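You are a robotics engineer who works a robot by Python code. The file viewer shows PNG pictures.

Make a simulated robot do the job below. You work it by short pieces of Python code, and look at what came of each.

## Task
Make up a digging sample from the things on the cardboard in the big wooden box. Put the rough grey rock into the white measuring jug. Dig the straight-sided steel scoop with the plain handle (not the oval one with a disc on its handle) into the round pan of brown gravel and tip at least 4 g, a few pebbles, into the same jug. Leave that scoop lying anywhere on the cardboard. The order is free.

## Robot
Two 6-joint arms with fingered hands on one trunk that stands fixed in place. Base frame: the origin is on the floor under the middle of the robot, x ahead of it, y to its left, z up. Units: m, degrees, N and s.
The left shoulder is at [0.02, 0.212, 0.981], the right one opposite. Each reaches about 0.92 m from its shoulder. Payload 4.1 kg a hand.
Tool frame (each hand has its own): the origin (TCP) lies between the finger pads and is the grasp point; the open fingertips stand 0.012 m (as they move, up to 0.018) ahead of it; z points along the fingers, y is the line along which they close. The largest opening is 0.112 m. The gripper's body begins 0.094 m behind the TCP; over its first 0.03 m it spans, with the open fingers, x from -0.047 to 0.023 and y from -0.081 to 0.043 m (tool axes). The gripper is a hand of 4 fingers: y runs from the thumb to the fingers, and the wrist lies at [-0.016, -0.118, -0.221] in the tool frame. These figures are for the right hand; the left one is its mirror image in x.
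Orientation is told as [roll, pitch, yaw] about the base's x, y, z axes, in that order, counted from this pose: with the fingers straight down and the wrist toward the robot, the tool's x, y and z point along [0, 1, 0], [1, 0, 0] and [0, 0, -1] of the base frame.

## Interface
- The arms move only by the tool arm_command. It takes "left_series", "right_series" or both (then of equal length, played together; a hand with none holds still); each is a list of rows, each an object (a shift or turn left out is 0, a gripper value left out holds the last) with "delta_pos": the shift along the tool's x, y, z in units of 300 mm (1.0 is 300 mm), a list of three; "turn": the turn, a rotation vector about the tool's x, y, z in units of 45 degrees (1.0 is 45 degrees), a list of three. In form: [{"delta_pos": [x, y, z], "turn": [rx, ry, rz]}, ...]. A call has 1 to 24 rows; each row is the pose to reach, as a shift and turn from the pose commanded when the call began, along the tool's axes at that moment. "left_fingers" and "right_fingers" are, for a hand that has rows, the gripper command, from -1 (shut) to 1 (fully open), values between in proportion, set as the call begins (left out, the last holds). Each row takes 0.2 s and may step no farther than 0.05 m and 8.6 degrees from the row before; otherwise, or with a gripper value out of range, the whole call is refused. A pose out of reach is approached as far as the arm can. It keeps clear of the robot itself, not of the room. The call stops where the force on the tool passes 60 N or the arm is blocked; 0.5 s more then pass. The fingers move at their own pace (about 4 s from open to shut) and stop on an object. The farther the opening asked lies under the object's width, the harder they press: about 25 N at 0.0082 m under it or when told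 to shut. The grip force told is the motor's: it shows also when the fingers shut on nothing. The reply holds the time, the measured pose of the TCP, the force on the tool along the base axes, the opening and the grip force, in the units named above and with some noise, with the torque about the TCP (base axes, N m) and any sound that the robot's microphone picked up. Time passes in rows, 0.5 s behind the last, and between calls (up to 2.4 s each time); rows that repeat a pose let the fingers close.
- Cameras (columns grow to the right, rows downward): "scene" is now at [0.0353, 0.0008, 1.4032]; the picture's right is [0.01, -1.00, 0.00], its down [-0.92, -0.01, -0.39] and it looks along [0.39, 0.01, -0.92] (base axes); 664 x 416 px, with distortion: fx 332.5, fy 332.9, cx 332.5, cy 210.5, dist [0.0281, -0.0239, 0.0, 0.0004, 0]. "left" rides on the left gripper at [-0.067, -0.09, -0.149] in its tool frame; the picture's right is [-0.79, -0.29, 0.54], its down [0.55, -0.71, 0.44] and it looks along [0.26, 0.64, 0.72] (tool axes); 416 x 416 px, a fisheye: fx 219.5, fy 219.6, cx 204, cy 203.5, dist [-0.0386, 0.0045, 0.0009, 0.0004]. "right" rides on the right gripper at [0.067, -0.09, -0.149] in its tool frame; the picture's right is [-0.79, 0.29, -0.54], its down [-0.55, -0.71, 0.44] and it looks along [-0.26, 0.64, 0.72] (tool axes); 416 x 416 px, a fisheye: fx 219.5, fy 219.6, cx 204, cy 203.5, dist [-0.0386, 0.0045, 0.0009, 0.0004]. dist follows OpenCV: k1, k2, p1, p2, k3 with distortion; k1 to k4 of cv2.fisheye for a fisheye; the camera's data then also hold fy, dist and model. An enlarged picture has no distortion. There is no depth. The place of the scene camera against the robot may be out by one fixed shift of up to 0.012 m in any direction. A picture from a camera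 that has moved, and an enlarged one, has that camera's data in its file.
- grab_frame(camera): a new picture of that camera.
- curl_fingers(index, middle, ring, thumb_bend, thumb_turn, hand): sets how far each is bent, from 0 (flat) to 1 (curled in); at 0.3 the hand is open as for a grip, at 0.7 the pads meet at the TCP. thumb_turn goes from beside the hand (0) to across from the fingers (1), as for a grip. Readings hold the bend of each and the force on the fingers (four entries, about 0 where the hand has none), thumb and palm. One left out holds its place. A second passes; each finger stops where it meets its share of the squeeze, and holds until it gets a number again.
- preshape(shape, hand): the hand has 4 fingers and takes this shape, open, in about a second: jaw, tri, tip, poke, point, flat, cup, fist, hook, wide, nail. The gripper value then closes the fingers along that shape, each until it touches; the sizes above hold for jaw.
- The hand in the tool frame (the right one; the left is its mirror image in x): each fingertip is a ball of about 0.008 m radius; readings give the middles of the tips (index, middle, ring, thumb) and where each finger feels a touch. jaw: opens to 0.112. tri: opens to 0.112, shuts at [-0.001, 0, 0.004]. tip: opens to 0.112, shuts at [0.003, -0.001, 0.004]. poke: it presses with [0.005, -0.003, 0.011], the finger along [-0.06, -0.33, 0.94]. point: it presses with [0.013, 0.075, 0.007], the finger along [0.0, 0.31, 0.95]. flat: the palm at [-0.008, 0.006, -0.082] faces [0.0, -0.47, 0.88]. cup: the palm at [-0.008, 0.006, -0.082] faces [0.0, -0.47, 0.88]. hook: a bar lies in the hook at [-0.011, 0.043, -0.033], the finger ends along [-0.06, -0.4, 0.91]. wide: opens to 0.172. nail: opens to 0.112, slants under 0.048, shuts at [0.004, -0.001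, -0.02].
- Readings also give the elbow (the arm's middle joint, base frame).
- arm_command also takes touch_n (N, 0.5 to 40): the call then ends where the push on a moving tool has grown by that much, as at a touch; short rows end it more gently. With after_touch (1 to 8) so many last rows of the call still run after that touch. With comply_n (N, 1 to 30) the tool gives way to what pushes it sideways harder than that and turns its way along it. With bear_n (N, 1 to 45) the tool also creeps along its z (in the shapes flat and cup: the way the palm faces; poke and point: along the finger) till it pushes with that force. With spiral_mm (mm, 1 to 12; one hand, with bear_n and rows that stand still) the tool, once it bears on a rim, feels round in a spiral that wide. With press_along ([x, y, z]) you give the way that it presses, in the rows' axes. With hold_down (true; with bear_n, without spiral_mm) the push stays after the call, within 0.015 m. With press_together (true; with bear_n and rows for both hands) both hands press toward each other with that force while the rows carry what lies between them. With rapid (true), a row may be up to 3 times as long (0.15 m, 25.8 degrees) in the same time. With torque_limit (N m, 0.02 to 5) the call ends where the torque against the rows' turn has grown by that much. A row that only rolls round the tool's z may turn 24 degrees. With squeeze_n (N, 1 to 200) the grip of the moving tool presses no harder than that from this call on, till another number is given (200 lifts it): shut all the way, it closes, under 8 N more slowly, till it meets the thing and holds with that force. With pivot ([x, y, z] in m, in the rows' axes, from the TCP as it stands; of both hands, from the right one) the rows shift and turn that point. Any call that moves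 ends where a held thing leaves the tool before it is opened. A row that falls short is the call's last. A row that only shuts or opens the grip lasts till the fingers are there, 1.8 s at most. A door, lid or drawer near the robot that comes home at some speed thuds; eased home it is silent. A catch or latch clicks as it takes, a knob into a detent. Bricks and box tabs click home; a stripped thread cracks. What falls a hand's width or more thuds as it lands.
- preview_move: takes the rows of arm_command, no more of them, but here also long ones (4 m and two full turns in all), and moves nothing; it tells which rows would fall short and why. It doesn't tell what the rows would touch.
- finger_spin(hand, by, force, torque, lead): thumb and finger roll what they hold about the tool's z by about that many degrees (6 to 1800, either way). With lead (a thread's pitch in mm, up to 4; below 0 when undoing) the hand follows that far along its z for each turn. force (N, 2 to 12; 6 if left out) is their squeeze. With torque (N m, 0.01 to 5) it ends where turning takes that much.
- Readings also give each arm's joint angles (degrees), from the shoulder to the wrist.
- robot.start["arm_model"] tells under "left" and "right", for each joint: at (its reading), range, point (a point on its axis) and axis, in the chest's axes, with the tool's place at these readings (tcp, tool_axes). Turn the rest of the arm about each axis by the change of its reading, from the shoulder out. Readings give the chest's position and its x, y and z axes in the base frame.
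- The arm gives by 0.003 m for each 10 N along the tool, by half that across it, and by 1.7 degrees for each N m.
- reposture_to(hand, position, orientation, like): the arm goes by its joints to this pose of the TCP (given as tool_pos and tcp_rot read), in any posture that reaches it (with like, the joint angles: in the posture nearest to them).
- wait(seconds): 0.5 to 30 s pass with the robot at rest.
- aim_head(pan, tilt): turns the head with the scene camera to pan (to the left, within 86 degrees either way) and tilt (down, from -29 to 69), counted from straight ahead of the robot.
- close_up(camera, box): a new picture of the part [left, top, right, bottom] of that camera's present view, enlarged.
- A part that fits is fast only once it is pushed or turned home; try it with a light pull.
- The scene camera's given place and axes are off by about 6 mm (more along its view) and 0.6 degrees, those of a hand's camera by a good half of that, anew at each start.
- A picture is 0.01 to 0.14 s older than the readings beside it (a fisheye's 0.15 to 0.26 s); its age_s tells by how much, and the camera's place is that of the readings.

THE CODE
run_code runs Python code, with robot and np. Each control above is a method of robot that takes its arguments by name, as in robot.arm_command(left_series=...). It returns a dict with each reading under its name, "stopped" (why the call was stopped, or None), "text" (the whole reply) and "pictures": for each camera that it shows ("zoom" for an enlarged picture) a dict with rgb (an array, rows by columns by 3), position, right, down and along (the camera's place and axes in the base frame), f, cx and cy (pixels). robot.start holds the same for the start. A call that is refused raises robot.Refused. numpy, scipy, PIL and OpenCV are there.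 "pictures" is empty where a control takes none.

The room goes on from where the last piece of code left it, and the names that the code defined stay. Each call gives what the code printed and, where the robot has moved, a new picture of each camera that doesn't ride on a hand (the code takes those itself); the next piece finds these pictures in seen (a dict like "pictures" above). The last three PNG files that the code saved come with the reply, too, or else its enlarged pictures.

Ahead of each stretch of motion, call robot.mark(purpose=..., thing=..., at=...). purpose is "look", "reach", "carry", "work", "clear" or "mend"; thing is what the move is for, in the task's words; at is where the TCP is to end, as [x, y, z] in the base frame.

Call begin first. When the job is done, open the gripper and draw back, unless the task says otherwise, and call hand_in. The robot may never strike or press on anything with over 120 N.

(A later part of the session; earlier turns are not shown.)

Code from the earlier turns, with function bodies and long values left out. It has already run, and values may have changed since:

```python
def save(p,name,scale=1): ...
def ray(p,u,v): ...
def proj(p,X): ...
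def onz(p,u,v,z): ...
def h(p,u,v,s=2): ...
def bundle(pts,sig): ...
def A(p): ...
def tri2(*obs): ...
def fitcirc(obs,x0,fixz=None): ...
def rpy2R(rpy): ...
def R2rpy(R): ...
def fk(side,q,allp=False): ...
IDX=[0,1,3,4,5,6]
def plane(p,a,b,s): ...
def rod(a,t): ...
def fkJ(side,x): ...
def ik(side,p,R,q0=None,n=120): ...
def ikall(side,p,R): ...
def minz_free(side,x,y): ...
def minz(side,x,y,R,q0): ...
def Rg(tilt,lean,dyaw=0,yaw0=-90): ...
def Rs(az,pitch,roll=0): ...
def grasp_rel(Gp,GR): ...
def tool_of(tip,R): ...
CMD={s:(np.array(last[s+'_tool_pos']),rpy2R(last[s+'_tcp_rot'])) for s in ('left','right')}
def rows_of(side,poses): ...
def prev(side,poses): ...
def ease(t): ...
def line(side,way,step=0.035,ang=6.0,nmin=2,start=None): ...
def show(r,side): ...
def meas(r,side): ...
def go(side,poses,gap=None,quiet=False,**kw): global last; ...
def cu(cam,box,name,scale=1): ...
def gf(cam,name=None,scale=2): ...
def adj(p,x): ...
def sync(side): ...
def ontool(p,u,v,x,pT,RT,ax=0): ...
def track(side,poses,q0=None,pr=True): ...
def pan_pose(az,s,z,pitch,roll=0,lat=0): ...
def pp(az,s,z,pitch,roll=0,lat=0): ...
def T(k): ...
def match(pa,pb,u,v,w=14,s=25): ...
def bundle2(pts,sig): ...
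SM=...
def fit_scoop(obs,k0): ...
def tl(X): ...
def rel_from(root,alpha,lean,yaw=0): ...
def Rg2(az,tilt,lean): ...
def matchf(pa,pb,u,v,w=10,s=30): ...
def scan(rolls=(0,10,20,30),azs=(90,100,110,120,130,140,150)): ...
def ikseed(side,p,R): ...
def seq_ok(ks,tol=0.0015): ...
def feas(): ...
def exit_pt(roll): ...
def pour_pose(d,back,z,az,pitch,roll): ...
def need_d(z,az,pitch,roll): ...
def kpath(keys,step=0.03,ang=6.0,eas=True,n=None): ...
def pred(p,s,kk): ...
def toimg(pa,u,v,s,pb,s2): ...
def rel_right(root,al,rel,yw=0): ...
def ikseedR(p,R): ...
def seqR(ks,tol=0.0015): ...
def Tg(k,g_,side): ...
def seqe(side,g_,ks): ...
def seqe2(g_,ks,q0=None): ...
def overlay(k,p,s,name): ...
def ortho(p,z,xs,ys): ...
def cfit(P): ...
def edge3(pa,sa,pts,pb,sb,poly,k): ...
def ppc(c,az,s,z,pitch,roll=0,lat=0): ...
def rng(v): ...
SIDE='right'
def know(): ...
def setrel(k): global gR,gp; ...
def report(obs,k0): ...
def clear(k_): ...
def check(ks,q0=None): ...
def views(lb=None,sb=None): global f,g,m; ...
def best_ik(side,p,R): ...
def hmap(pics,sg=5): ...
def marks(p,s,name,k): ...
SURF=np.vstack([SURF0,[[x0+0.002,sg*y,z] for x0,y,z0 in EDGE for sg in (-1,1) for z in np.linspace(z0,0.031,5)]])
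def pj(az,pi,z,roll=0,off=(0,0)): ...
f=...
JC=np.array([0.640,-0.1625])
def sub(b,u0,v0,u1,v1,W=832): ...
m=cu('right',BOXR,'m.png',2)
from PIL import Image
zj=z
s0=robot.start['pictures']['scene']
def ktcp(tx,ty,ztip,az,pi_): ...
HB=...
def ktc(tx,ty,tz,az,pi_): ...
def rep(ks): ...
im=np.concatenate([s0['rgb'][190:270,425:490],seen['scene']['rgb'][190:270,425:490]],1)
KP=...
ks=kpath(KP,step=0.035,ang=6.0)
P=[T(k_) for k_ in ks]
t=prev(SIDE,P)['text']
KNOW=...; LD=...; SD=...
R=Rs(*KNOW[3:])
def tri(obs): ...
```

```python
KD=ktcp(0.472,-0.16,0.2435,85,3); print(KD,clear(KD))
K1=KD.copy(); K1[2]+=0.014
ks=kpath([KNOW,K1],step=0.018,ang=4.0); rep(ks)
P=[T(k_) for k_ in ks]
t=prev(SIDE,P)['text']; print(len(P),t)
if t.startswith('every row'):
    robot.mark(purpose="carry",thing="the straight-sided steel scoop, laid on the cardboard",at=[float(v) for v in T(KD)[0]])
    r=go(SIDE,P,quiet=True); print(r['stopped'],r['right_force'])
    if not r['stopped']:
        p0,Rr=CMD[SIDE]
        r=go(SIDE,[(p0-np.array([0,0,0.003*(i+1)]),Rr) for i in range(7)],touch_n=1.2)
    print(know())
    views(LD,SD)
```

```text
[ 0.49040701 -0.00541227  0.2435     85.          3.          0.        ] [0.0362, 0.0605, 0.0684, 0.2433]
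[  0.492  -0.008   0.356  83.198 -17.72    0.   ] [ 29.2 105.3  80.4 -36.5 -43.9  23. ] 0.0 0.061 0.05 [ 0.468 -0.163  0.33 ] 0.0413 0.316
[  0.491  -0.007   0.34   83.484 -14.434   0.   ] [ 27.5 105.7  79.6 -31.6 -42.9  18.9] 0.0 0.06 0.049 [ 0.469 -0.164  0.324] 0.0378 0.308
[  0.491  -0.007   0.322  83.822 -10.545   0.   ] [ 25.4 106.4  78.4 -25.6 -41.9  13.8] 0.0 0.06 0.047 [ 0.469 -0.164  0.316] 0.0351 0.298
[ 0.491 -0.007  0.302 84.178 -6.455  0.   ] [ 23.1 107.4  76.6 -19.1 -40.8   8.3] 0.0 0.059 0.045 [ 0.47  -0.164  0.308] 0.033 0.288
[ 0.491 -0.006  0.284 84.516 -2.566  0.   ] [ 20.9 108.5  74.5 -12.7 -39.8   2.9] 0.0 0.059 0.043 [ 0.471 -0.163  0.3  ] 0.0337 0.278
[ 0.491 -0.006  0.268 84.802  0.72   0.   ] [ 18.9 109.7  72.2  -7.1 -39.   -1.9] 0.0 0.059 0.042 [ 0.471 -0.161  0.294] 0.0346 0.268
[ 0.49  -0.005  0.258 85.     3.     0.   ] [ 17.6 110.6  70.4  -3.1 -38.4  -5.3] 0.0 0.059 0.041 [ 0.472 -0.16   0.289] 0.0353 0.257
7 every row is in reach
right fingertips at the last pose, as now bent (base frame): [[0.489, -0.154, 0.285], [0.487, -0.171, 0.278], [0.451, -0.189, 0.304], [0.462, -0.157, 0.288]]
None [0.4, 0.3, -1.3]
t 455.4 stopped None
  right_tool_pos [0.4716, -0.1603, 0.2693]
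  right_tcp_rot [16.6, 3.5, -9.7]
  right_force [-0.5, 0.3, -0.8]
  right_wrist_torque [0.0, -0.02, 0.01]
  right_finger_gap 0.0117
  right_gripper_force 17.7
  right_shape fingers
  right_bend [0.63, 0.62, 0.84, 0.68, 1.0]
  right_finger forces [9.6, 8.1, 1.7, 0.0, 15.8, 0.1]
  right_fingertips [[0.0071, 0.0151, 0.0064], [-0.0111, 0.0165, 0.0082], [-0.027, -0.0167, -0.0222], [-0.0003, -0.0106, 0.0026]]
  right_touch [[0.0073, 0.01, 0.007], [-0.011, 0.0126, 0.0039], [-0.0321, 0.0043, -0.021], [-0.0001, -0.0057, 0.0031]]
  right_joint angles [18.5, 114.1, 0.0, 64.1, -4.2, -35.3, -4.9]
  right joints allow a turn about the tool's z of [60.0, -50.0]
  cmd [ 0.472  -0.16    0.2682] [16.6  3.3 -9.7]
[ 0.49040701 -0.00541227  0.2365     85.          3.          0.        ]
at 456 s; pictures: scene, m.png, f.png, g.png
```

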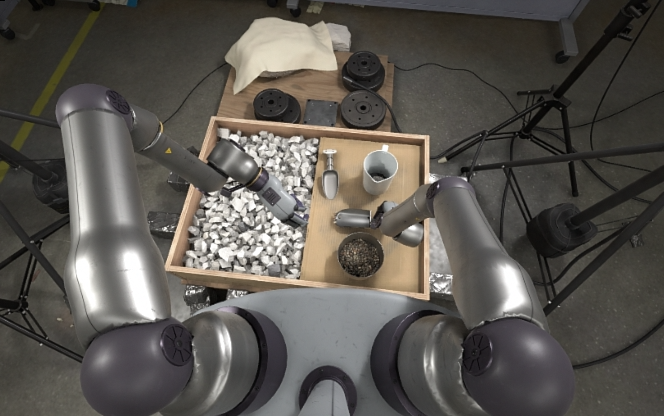

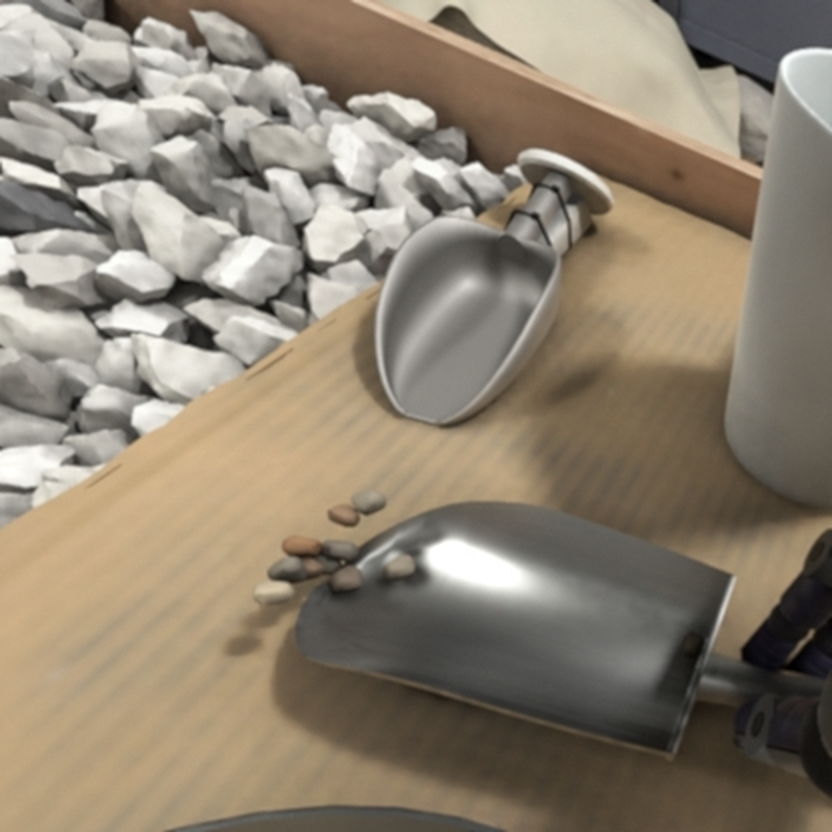

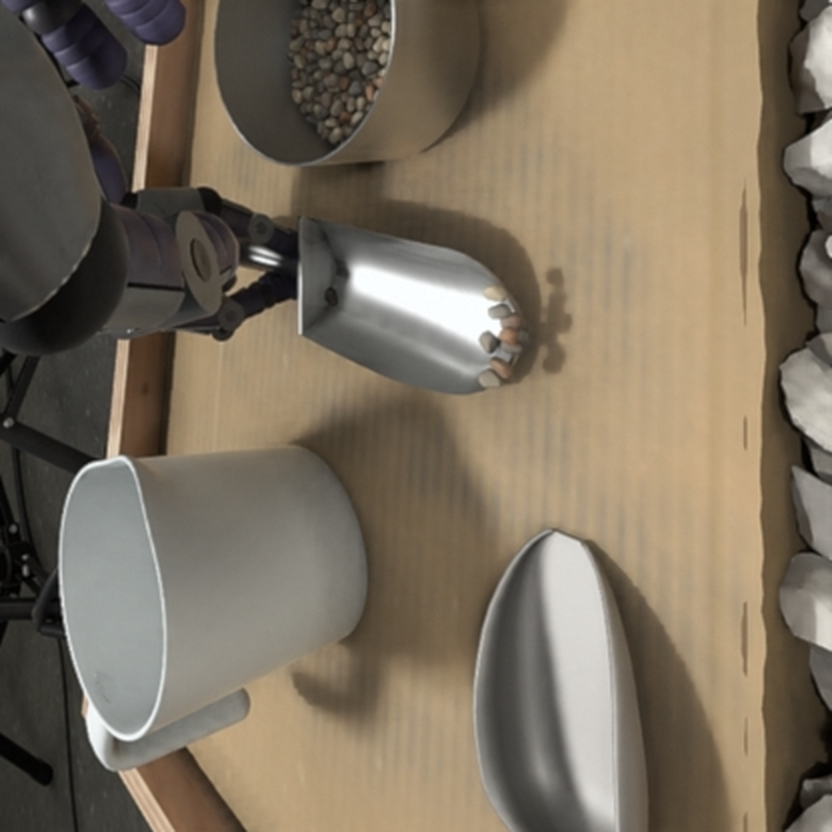

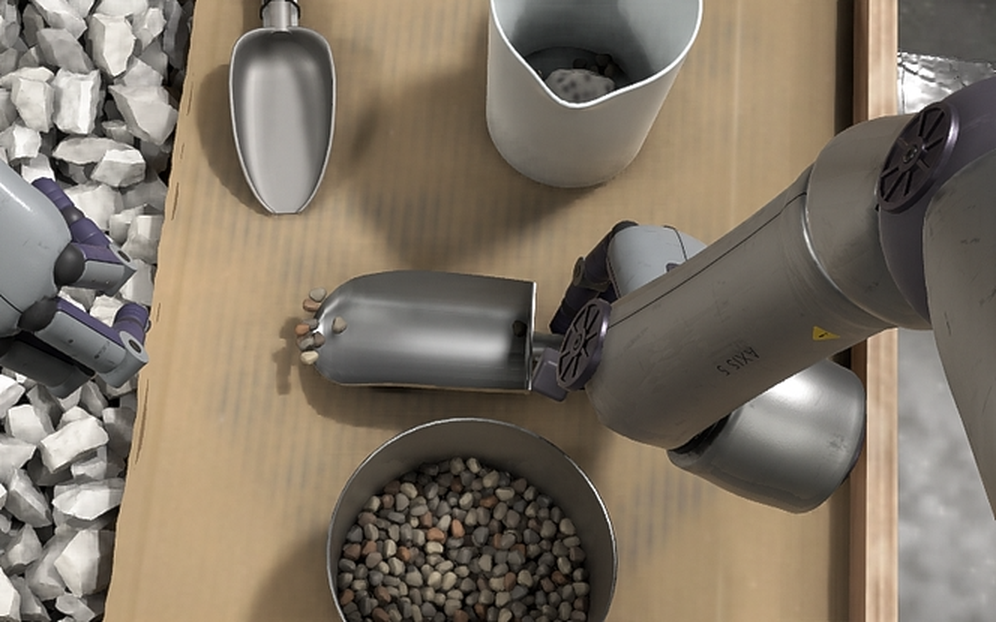

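```python
K2=know(); K3=K2.copy(); K3[4]=2.0; K3[2]-=0.0005
ks=[K2+(K3-K2)*s for s in (0.5,1.0)]
r=go(SIDE,[T(k_) for k_ in ks],touch_n=1.5,quiet=True); print(r['stopped'],r['right_tool_pos'],r['right_force'],r['right_finger forces'])
robot.mark(purpose="clear",thing="the straight-sided steel scoop",at=[0.44,-0.24,0.50])
r=robot.curl_fingers(hand='right',index=0.52,middle=0.52,thumb_bend=0.54,ring=0.90); last=r; show(r,'right'); print([l for l in r['text'].splitlines() if 'sound' in l.lower() or 'heard' in l.lower()])
views(LD,SD)
```

```text
None [0.4727, -0.1598, 0.2653] [0.2, 0.3, -1.1] [9.8, 7.5, 0.0, 0.1, 16.5, 0.1]
t 461.1 stopped None
  right_tool_pos [0.4729, -0.1599, 0.2655]
  right_tcp_rot [17.5, 3.6, -9.7]
  right_force [0.3, 0.3, 0.3]
  right_mean force [0.05, -0.24, 0.2]
  right_wrist_torque [0.01, -0.01, -0.01]
  right_finger_gap 0.0499
  right_gripper_force 0.0
  right_shape fingers
  right_bend [0.52, 0.52, 0.9, 0.54, 1.0]
  right_finger forces [0.0, 0.0, 0.1, 0.0, 0.0, 0.1]
  right_fingertips [[0.0082, 0.033, 0.0049], [-0.0119, 0.0319, 0.005], [-0.0265, -0.0235, -0.0344], [0.0005, -0.0317, 0.0043]]
  right_joint angles [19.2, 114.6, 0.0, 63.1, -6.2, -34.7, -3.4]
[]
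at 462 s; pictures: scene, m.png, f.png, g.png
```

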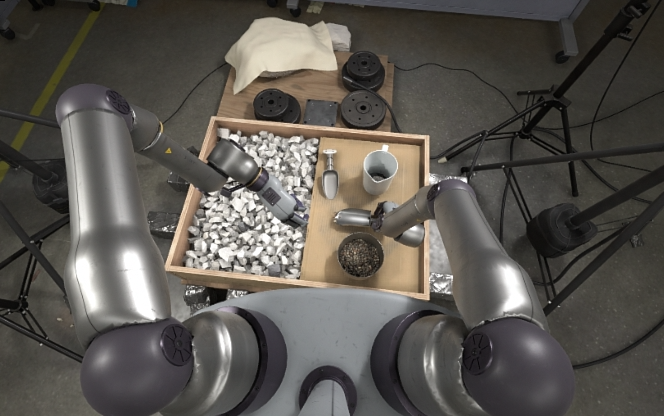

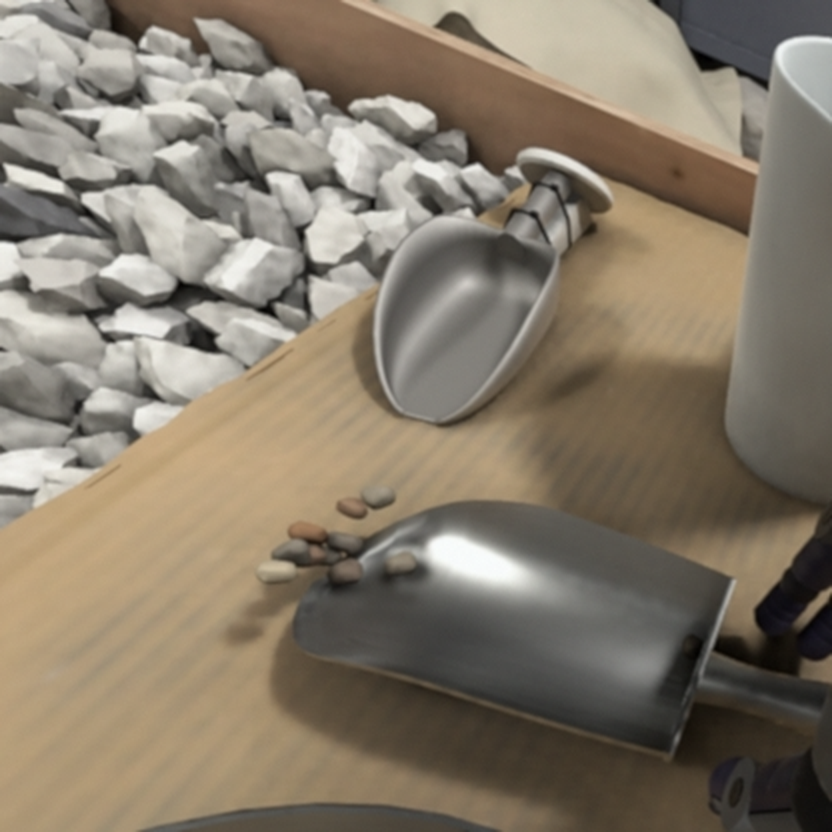

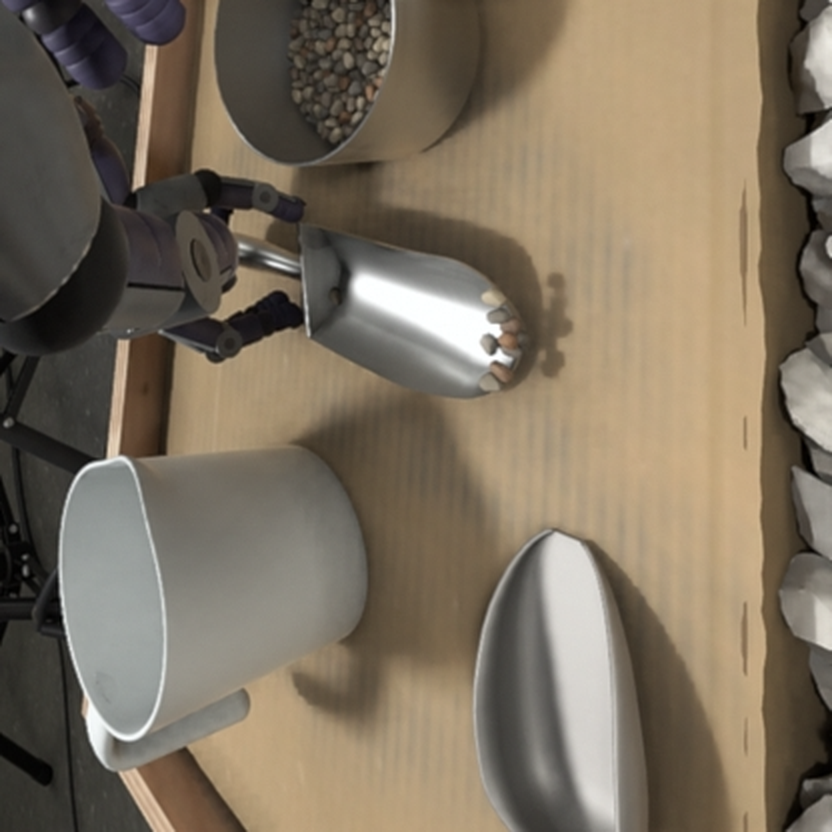

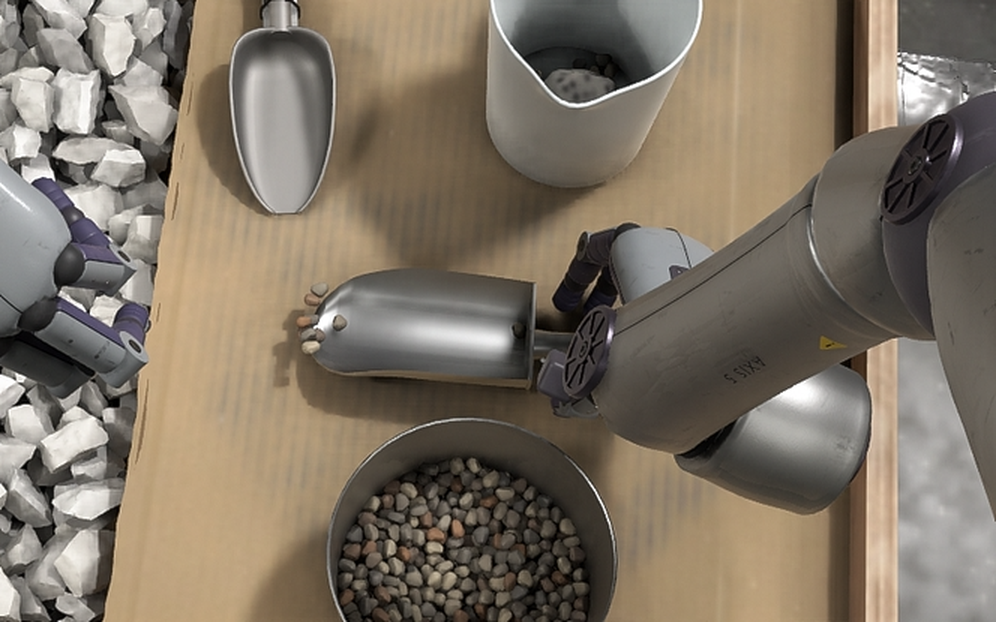

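```python
p0,Rr=CMD['right']
pe=np.array([0.43,-0.25,0.52])
robot.mark(purpose="clear",thing="the straight-sided steel scoop",at=[float(v) for v in pe])
d=np.array([-0.03,-0.2,1.0]); d/=np.linalg.norm(d)
r=go('right',[(p0+d*s,Rr) for s in (0.012,0.04,0.08)],quiet=True); print(r['stopped'],r['right_force'],r['right_finger forces'])
if not r['stopped']:
    PR=line('right',[(pe,Rr)],step=0.028)
    pl,Rl=CMD['left']; print(pl,meas(last,'left')[0])
    PL=[(pl+np.array([0.0,0.08,0.02])*ease((i+1)/len(PR)),Rl) for i in range(len(PR))]
    a=dict(right_series=rows_of('right',PR),left_series=rows_of('left',PL))
    t=robot.preview_move(**a)['text']; print(t)
    if t.startswith('every row'):
        r=robot.arm_command(**a,right_fingers=1.0,left_fingers=1.0); last=r
        CMD['right']=PR[-1]; CMD['left']=PL[-1]
        print(r['text'])
g=cu('scene',[290,125,440,305],'g.png',2)
```

```text
None [-0.6, -0.5, 0.0] [0.1, 0.0, 0.0, 0.0, 0.1, 0.0]
[0.4  0.1  0.53] [0.3985 0.1023 0.5292]
every row is in reach
left fingertips at the last pose, as now bent (base frame): [[0.37, 0.169, 0.542], [0.381, 0.155, 0.551], [0.423, 0.193, 0.596], [0.425, 0.196, 0.546]]
right fingertips at the last pose, as now bent (base frame): [[0.465, -0.245, 0.518], [0.462, -0.264, 0.511], [0.403, -0.281, 0.548], [0.4, -0.243, 0.519]]
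time_s: 464.8
left_tool_pos: [0.3966, 0.1808, 0.5486]
left_tcp_rot: [28.0, -2.1, -144.8]
left_force: [-0.1, 0.8, 0.6]
left_wrist_torque: [-0.04, 0.0, 0.0]
left_finger_gap: 0.1044
left_gripper_force: 0.1
left_shape: jaw
left_bend: [0.31, 0.3, 0.3, 0.34, 0.97]
left_finger forces: [0.0, 0.0, 0.1, 0.0, 0.1, 0.0]
left_fingertips: [[-0.0118, 0.0628, 0.0042], [0.0119, 0.0644, 0.0057], [0.0343, 0.064, 0.0], [-0.0002, -0.0635, 0.0016]]
left_joint angles: [31.0, 70.9, 0.0, 99.3, -162.8, -38.8, -17.7]
left_elbow: [0.3322, 0.4204, 0.998]
right_tool_pos: [0.4311, -0.2497, 0.5212]
right_tcp_rot: [17.3, 3.5, -9.6]
right_force: [0.5, -0.4, -0.5]
right_wrist_torque: [-0.01, -0.01, -0.03]
right_finger_gap: 0.0399
right_gripper_force: 0.1
right_shape: hook
right_bend: [0.45, 0.4, 0.45, 0.76, 0.14]
right_finger forces: [0.0, 0.0, 0.0, 0.1, 0.0, 0.0]
right_fingertips: [[0.0102, 0.0459, -0.0087], [-0.0104, 0.0501, -0.0002], [-0.0327, 0.0437, -0.0074], [0.0536, 0.0532, -0.0455]]
right_joint angles: [21.0, 71.1, 0.0, 122.7, -6.0, -50.7, -6.2]
right_elbow: [0.3599, -0.3651, 1.0178]
left joints allow a turn about the tool's z of: [0.0, -310.0]
right joints allow a turn about the tool's z of: [170.0, -120.0]
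chest position: [0.0001, -0.0001, 0.9813]
chest axes: [[1.0, 0.0, 0.0], [0.0, 1.0, 0.0], [0.0, 0.0, 1.0]]
head pan, tilt: [0.7, 66.9]
at 465 s; pictures: scene, g.png
```

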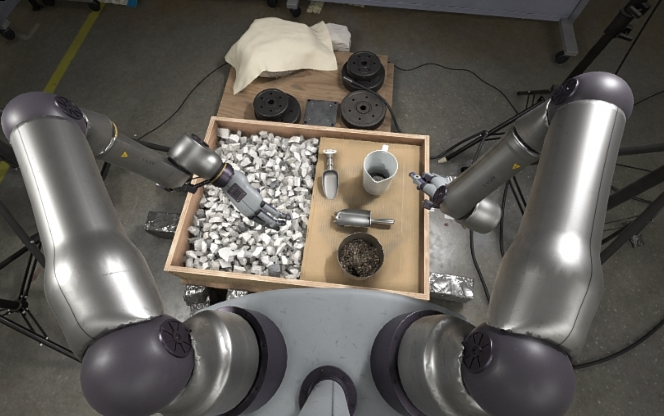

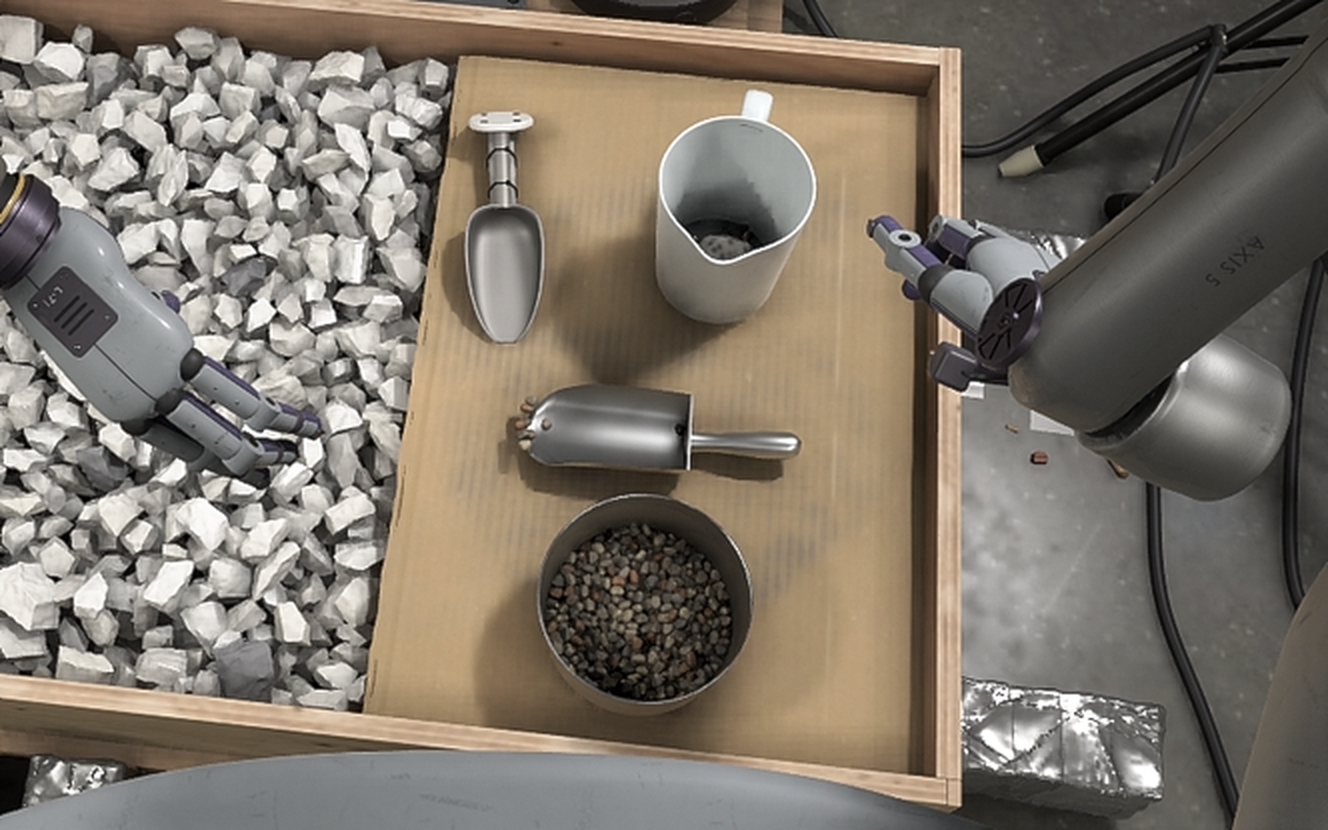

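```python
r=robot.preshape(shape='jaw',hand='right'); last=r; print(r['right_finger_gap'],r['left_finger_gap'])
sc=robot.grab_frame(camera='scene')['pictures']['scene']
im=np.concatenate([s0['rgb'][120:305,290:440],sc['rgb'][120:305,290:440]],1)
Image.fromarray(im).resize((im.shape[1]*5,im.shape[0]*5),Image.BICUBIC).save('cmp.png')
g=cu('scene',[320,160,410,235],'g.png',2)
fl=robot.grab_frame(camera='left')['pictures']['left']; uv=proj(fl,[0.55,-0.1,0.26])[0]; u,v=np.clip(uv,90,326)
f=cu('left',[int(u-90),int(v-90),int(u+90),int(v+90)],'f.png',2)
# pebble size in the jug from the earlier close-up (1040 px, f=632.8*2.5)
D=np.linalg.norm(np.array(zj['position'])-[0.665,-0.165,0.25]); a_,b_=80*D/(632.8*2.5),52*D/(632.8*2.5)
print(zj['along'],zj['cx'],zj['cy'])
for (u0,v0,u1,v1) in ((495,405,578,420),(530,383,535,443),(500,630,588,628),(543,603,545,652),(560,575,635,585),(597,557,597,607)):
    print(np.linalg.norm(onz(zj,u0/2.5,v0/2.5,0.25)-onz(zj,u1/2.5,v1/2.5,0.25)).round(4))
```

```text
0.1079 0.1044
[ 0.8811  0.1177 -0.458 ] 913.9 214.7
0.0102
0.0105
0.0106
0.0085
0.0096
0.0088
at 469 s; pictures: scene, cmp.png, g.png, f.png
```

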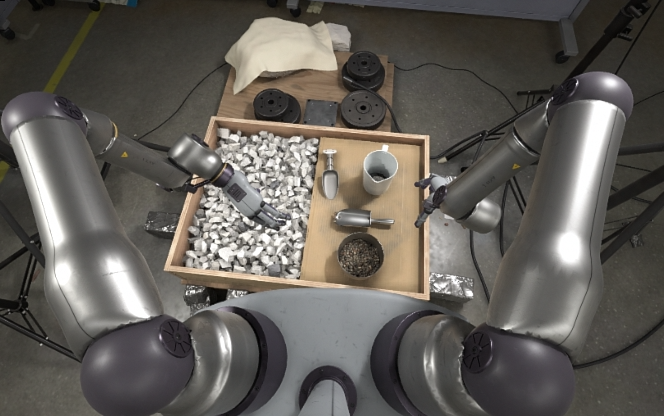

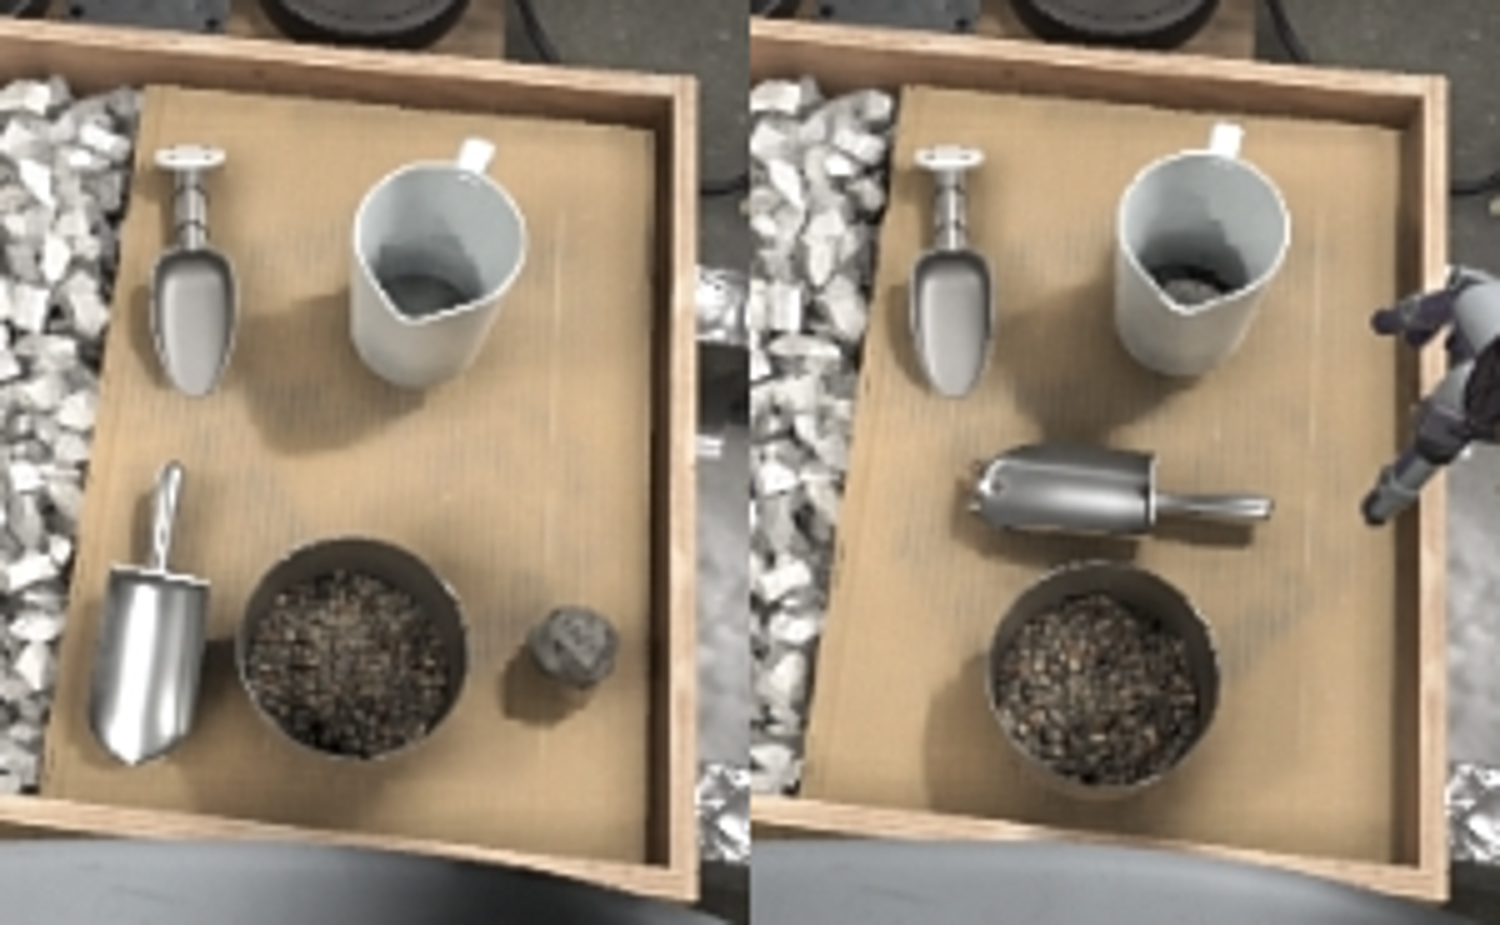

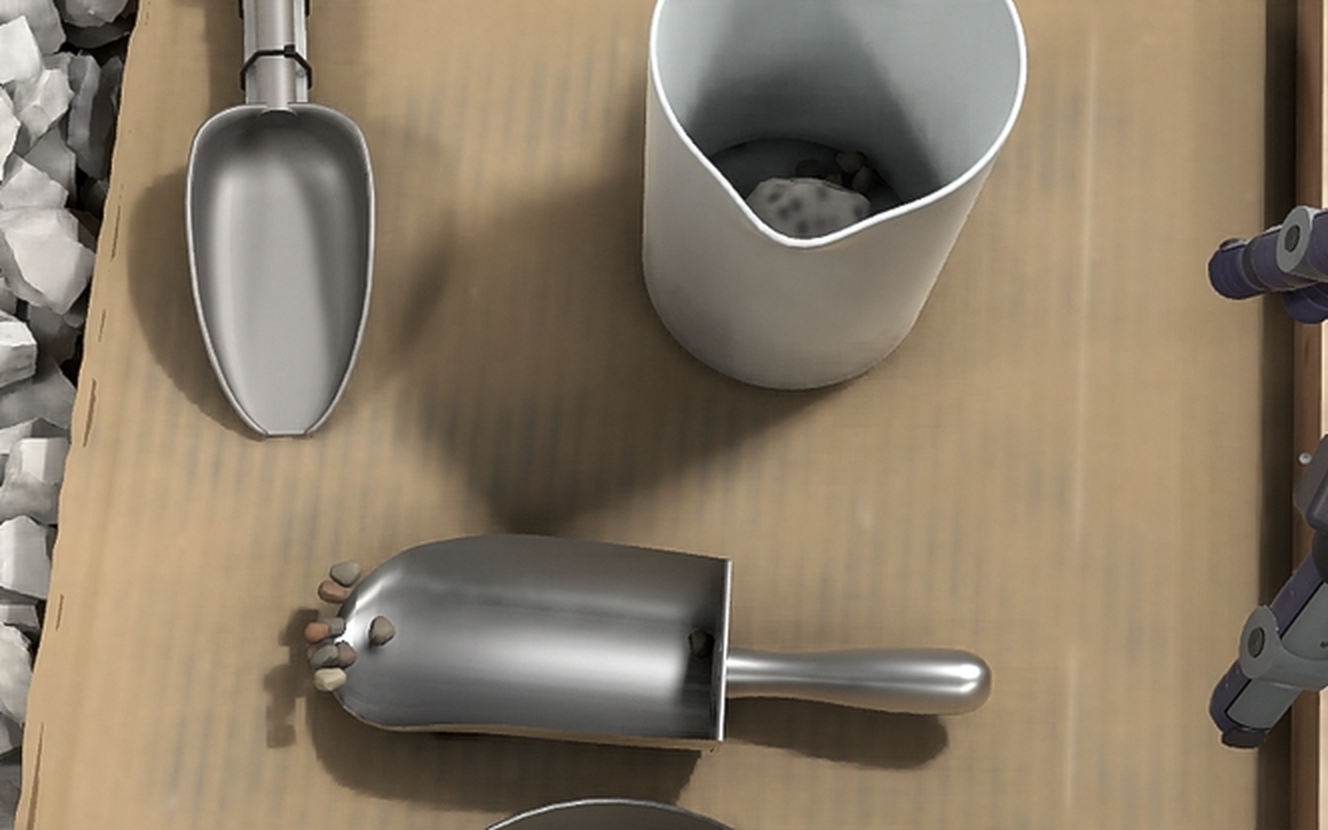

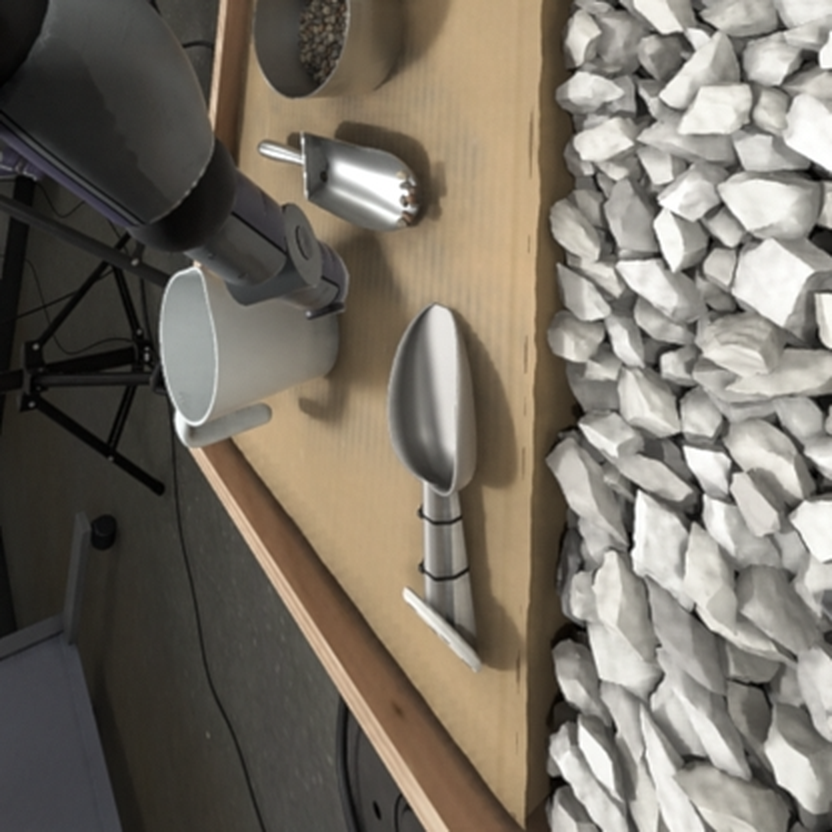

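Request:
hand_in()

```text
Handed in.
```

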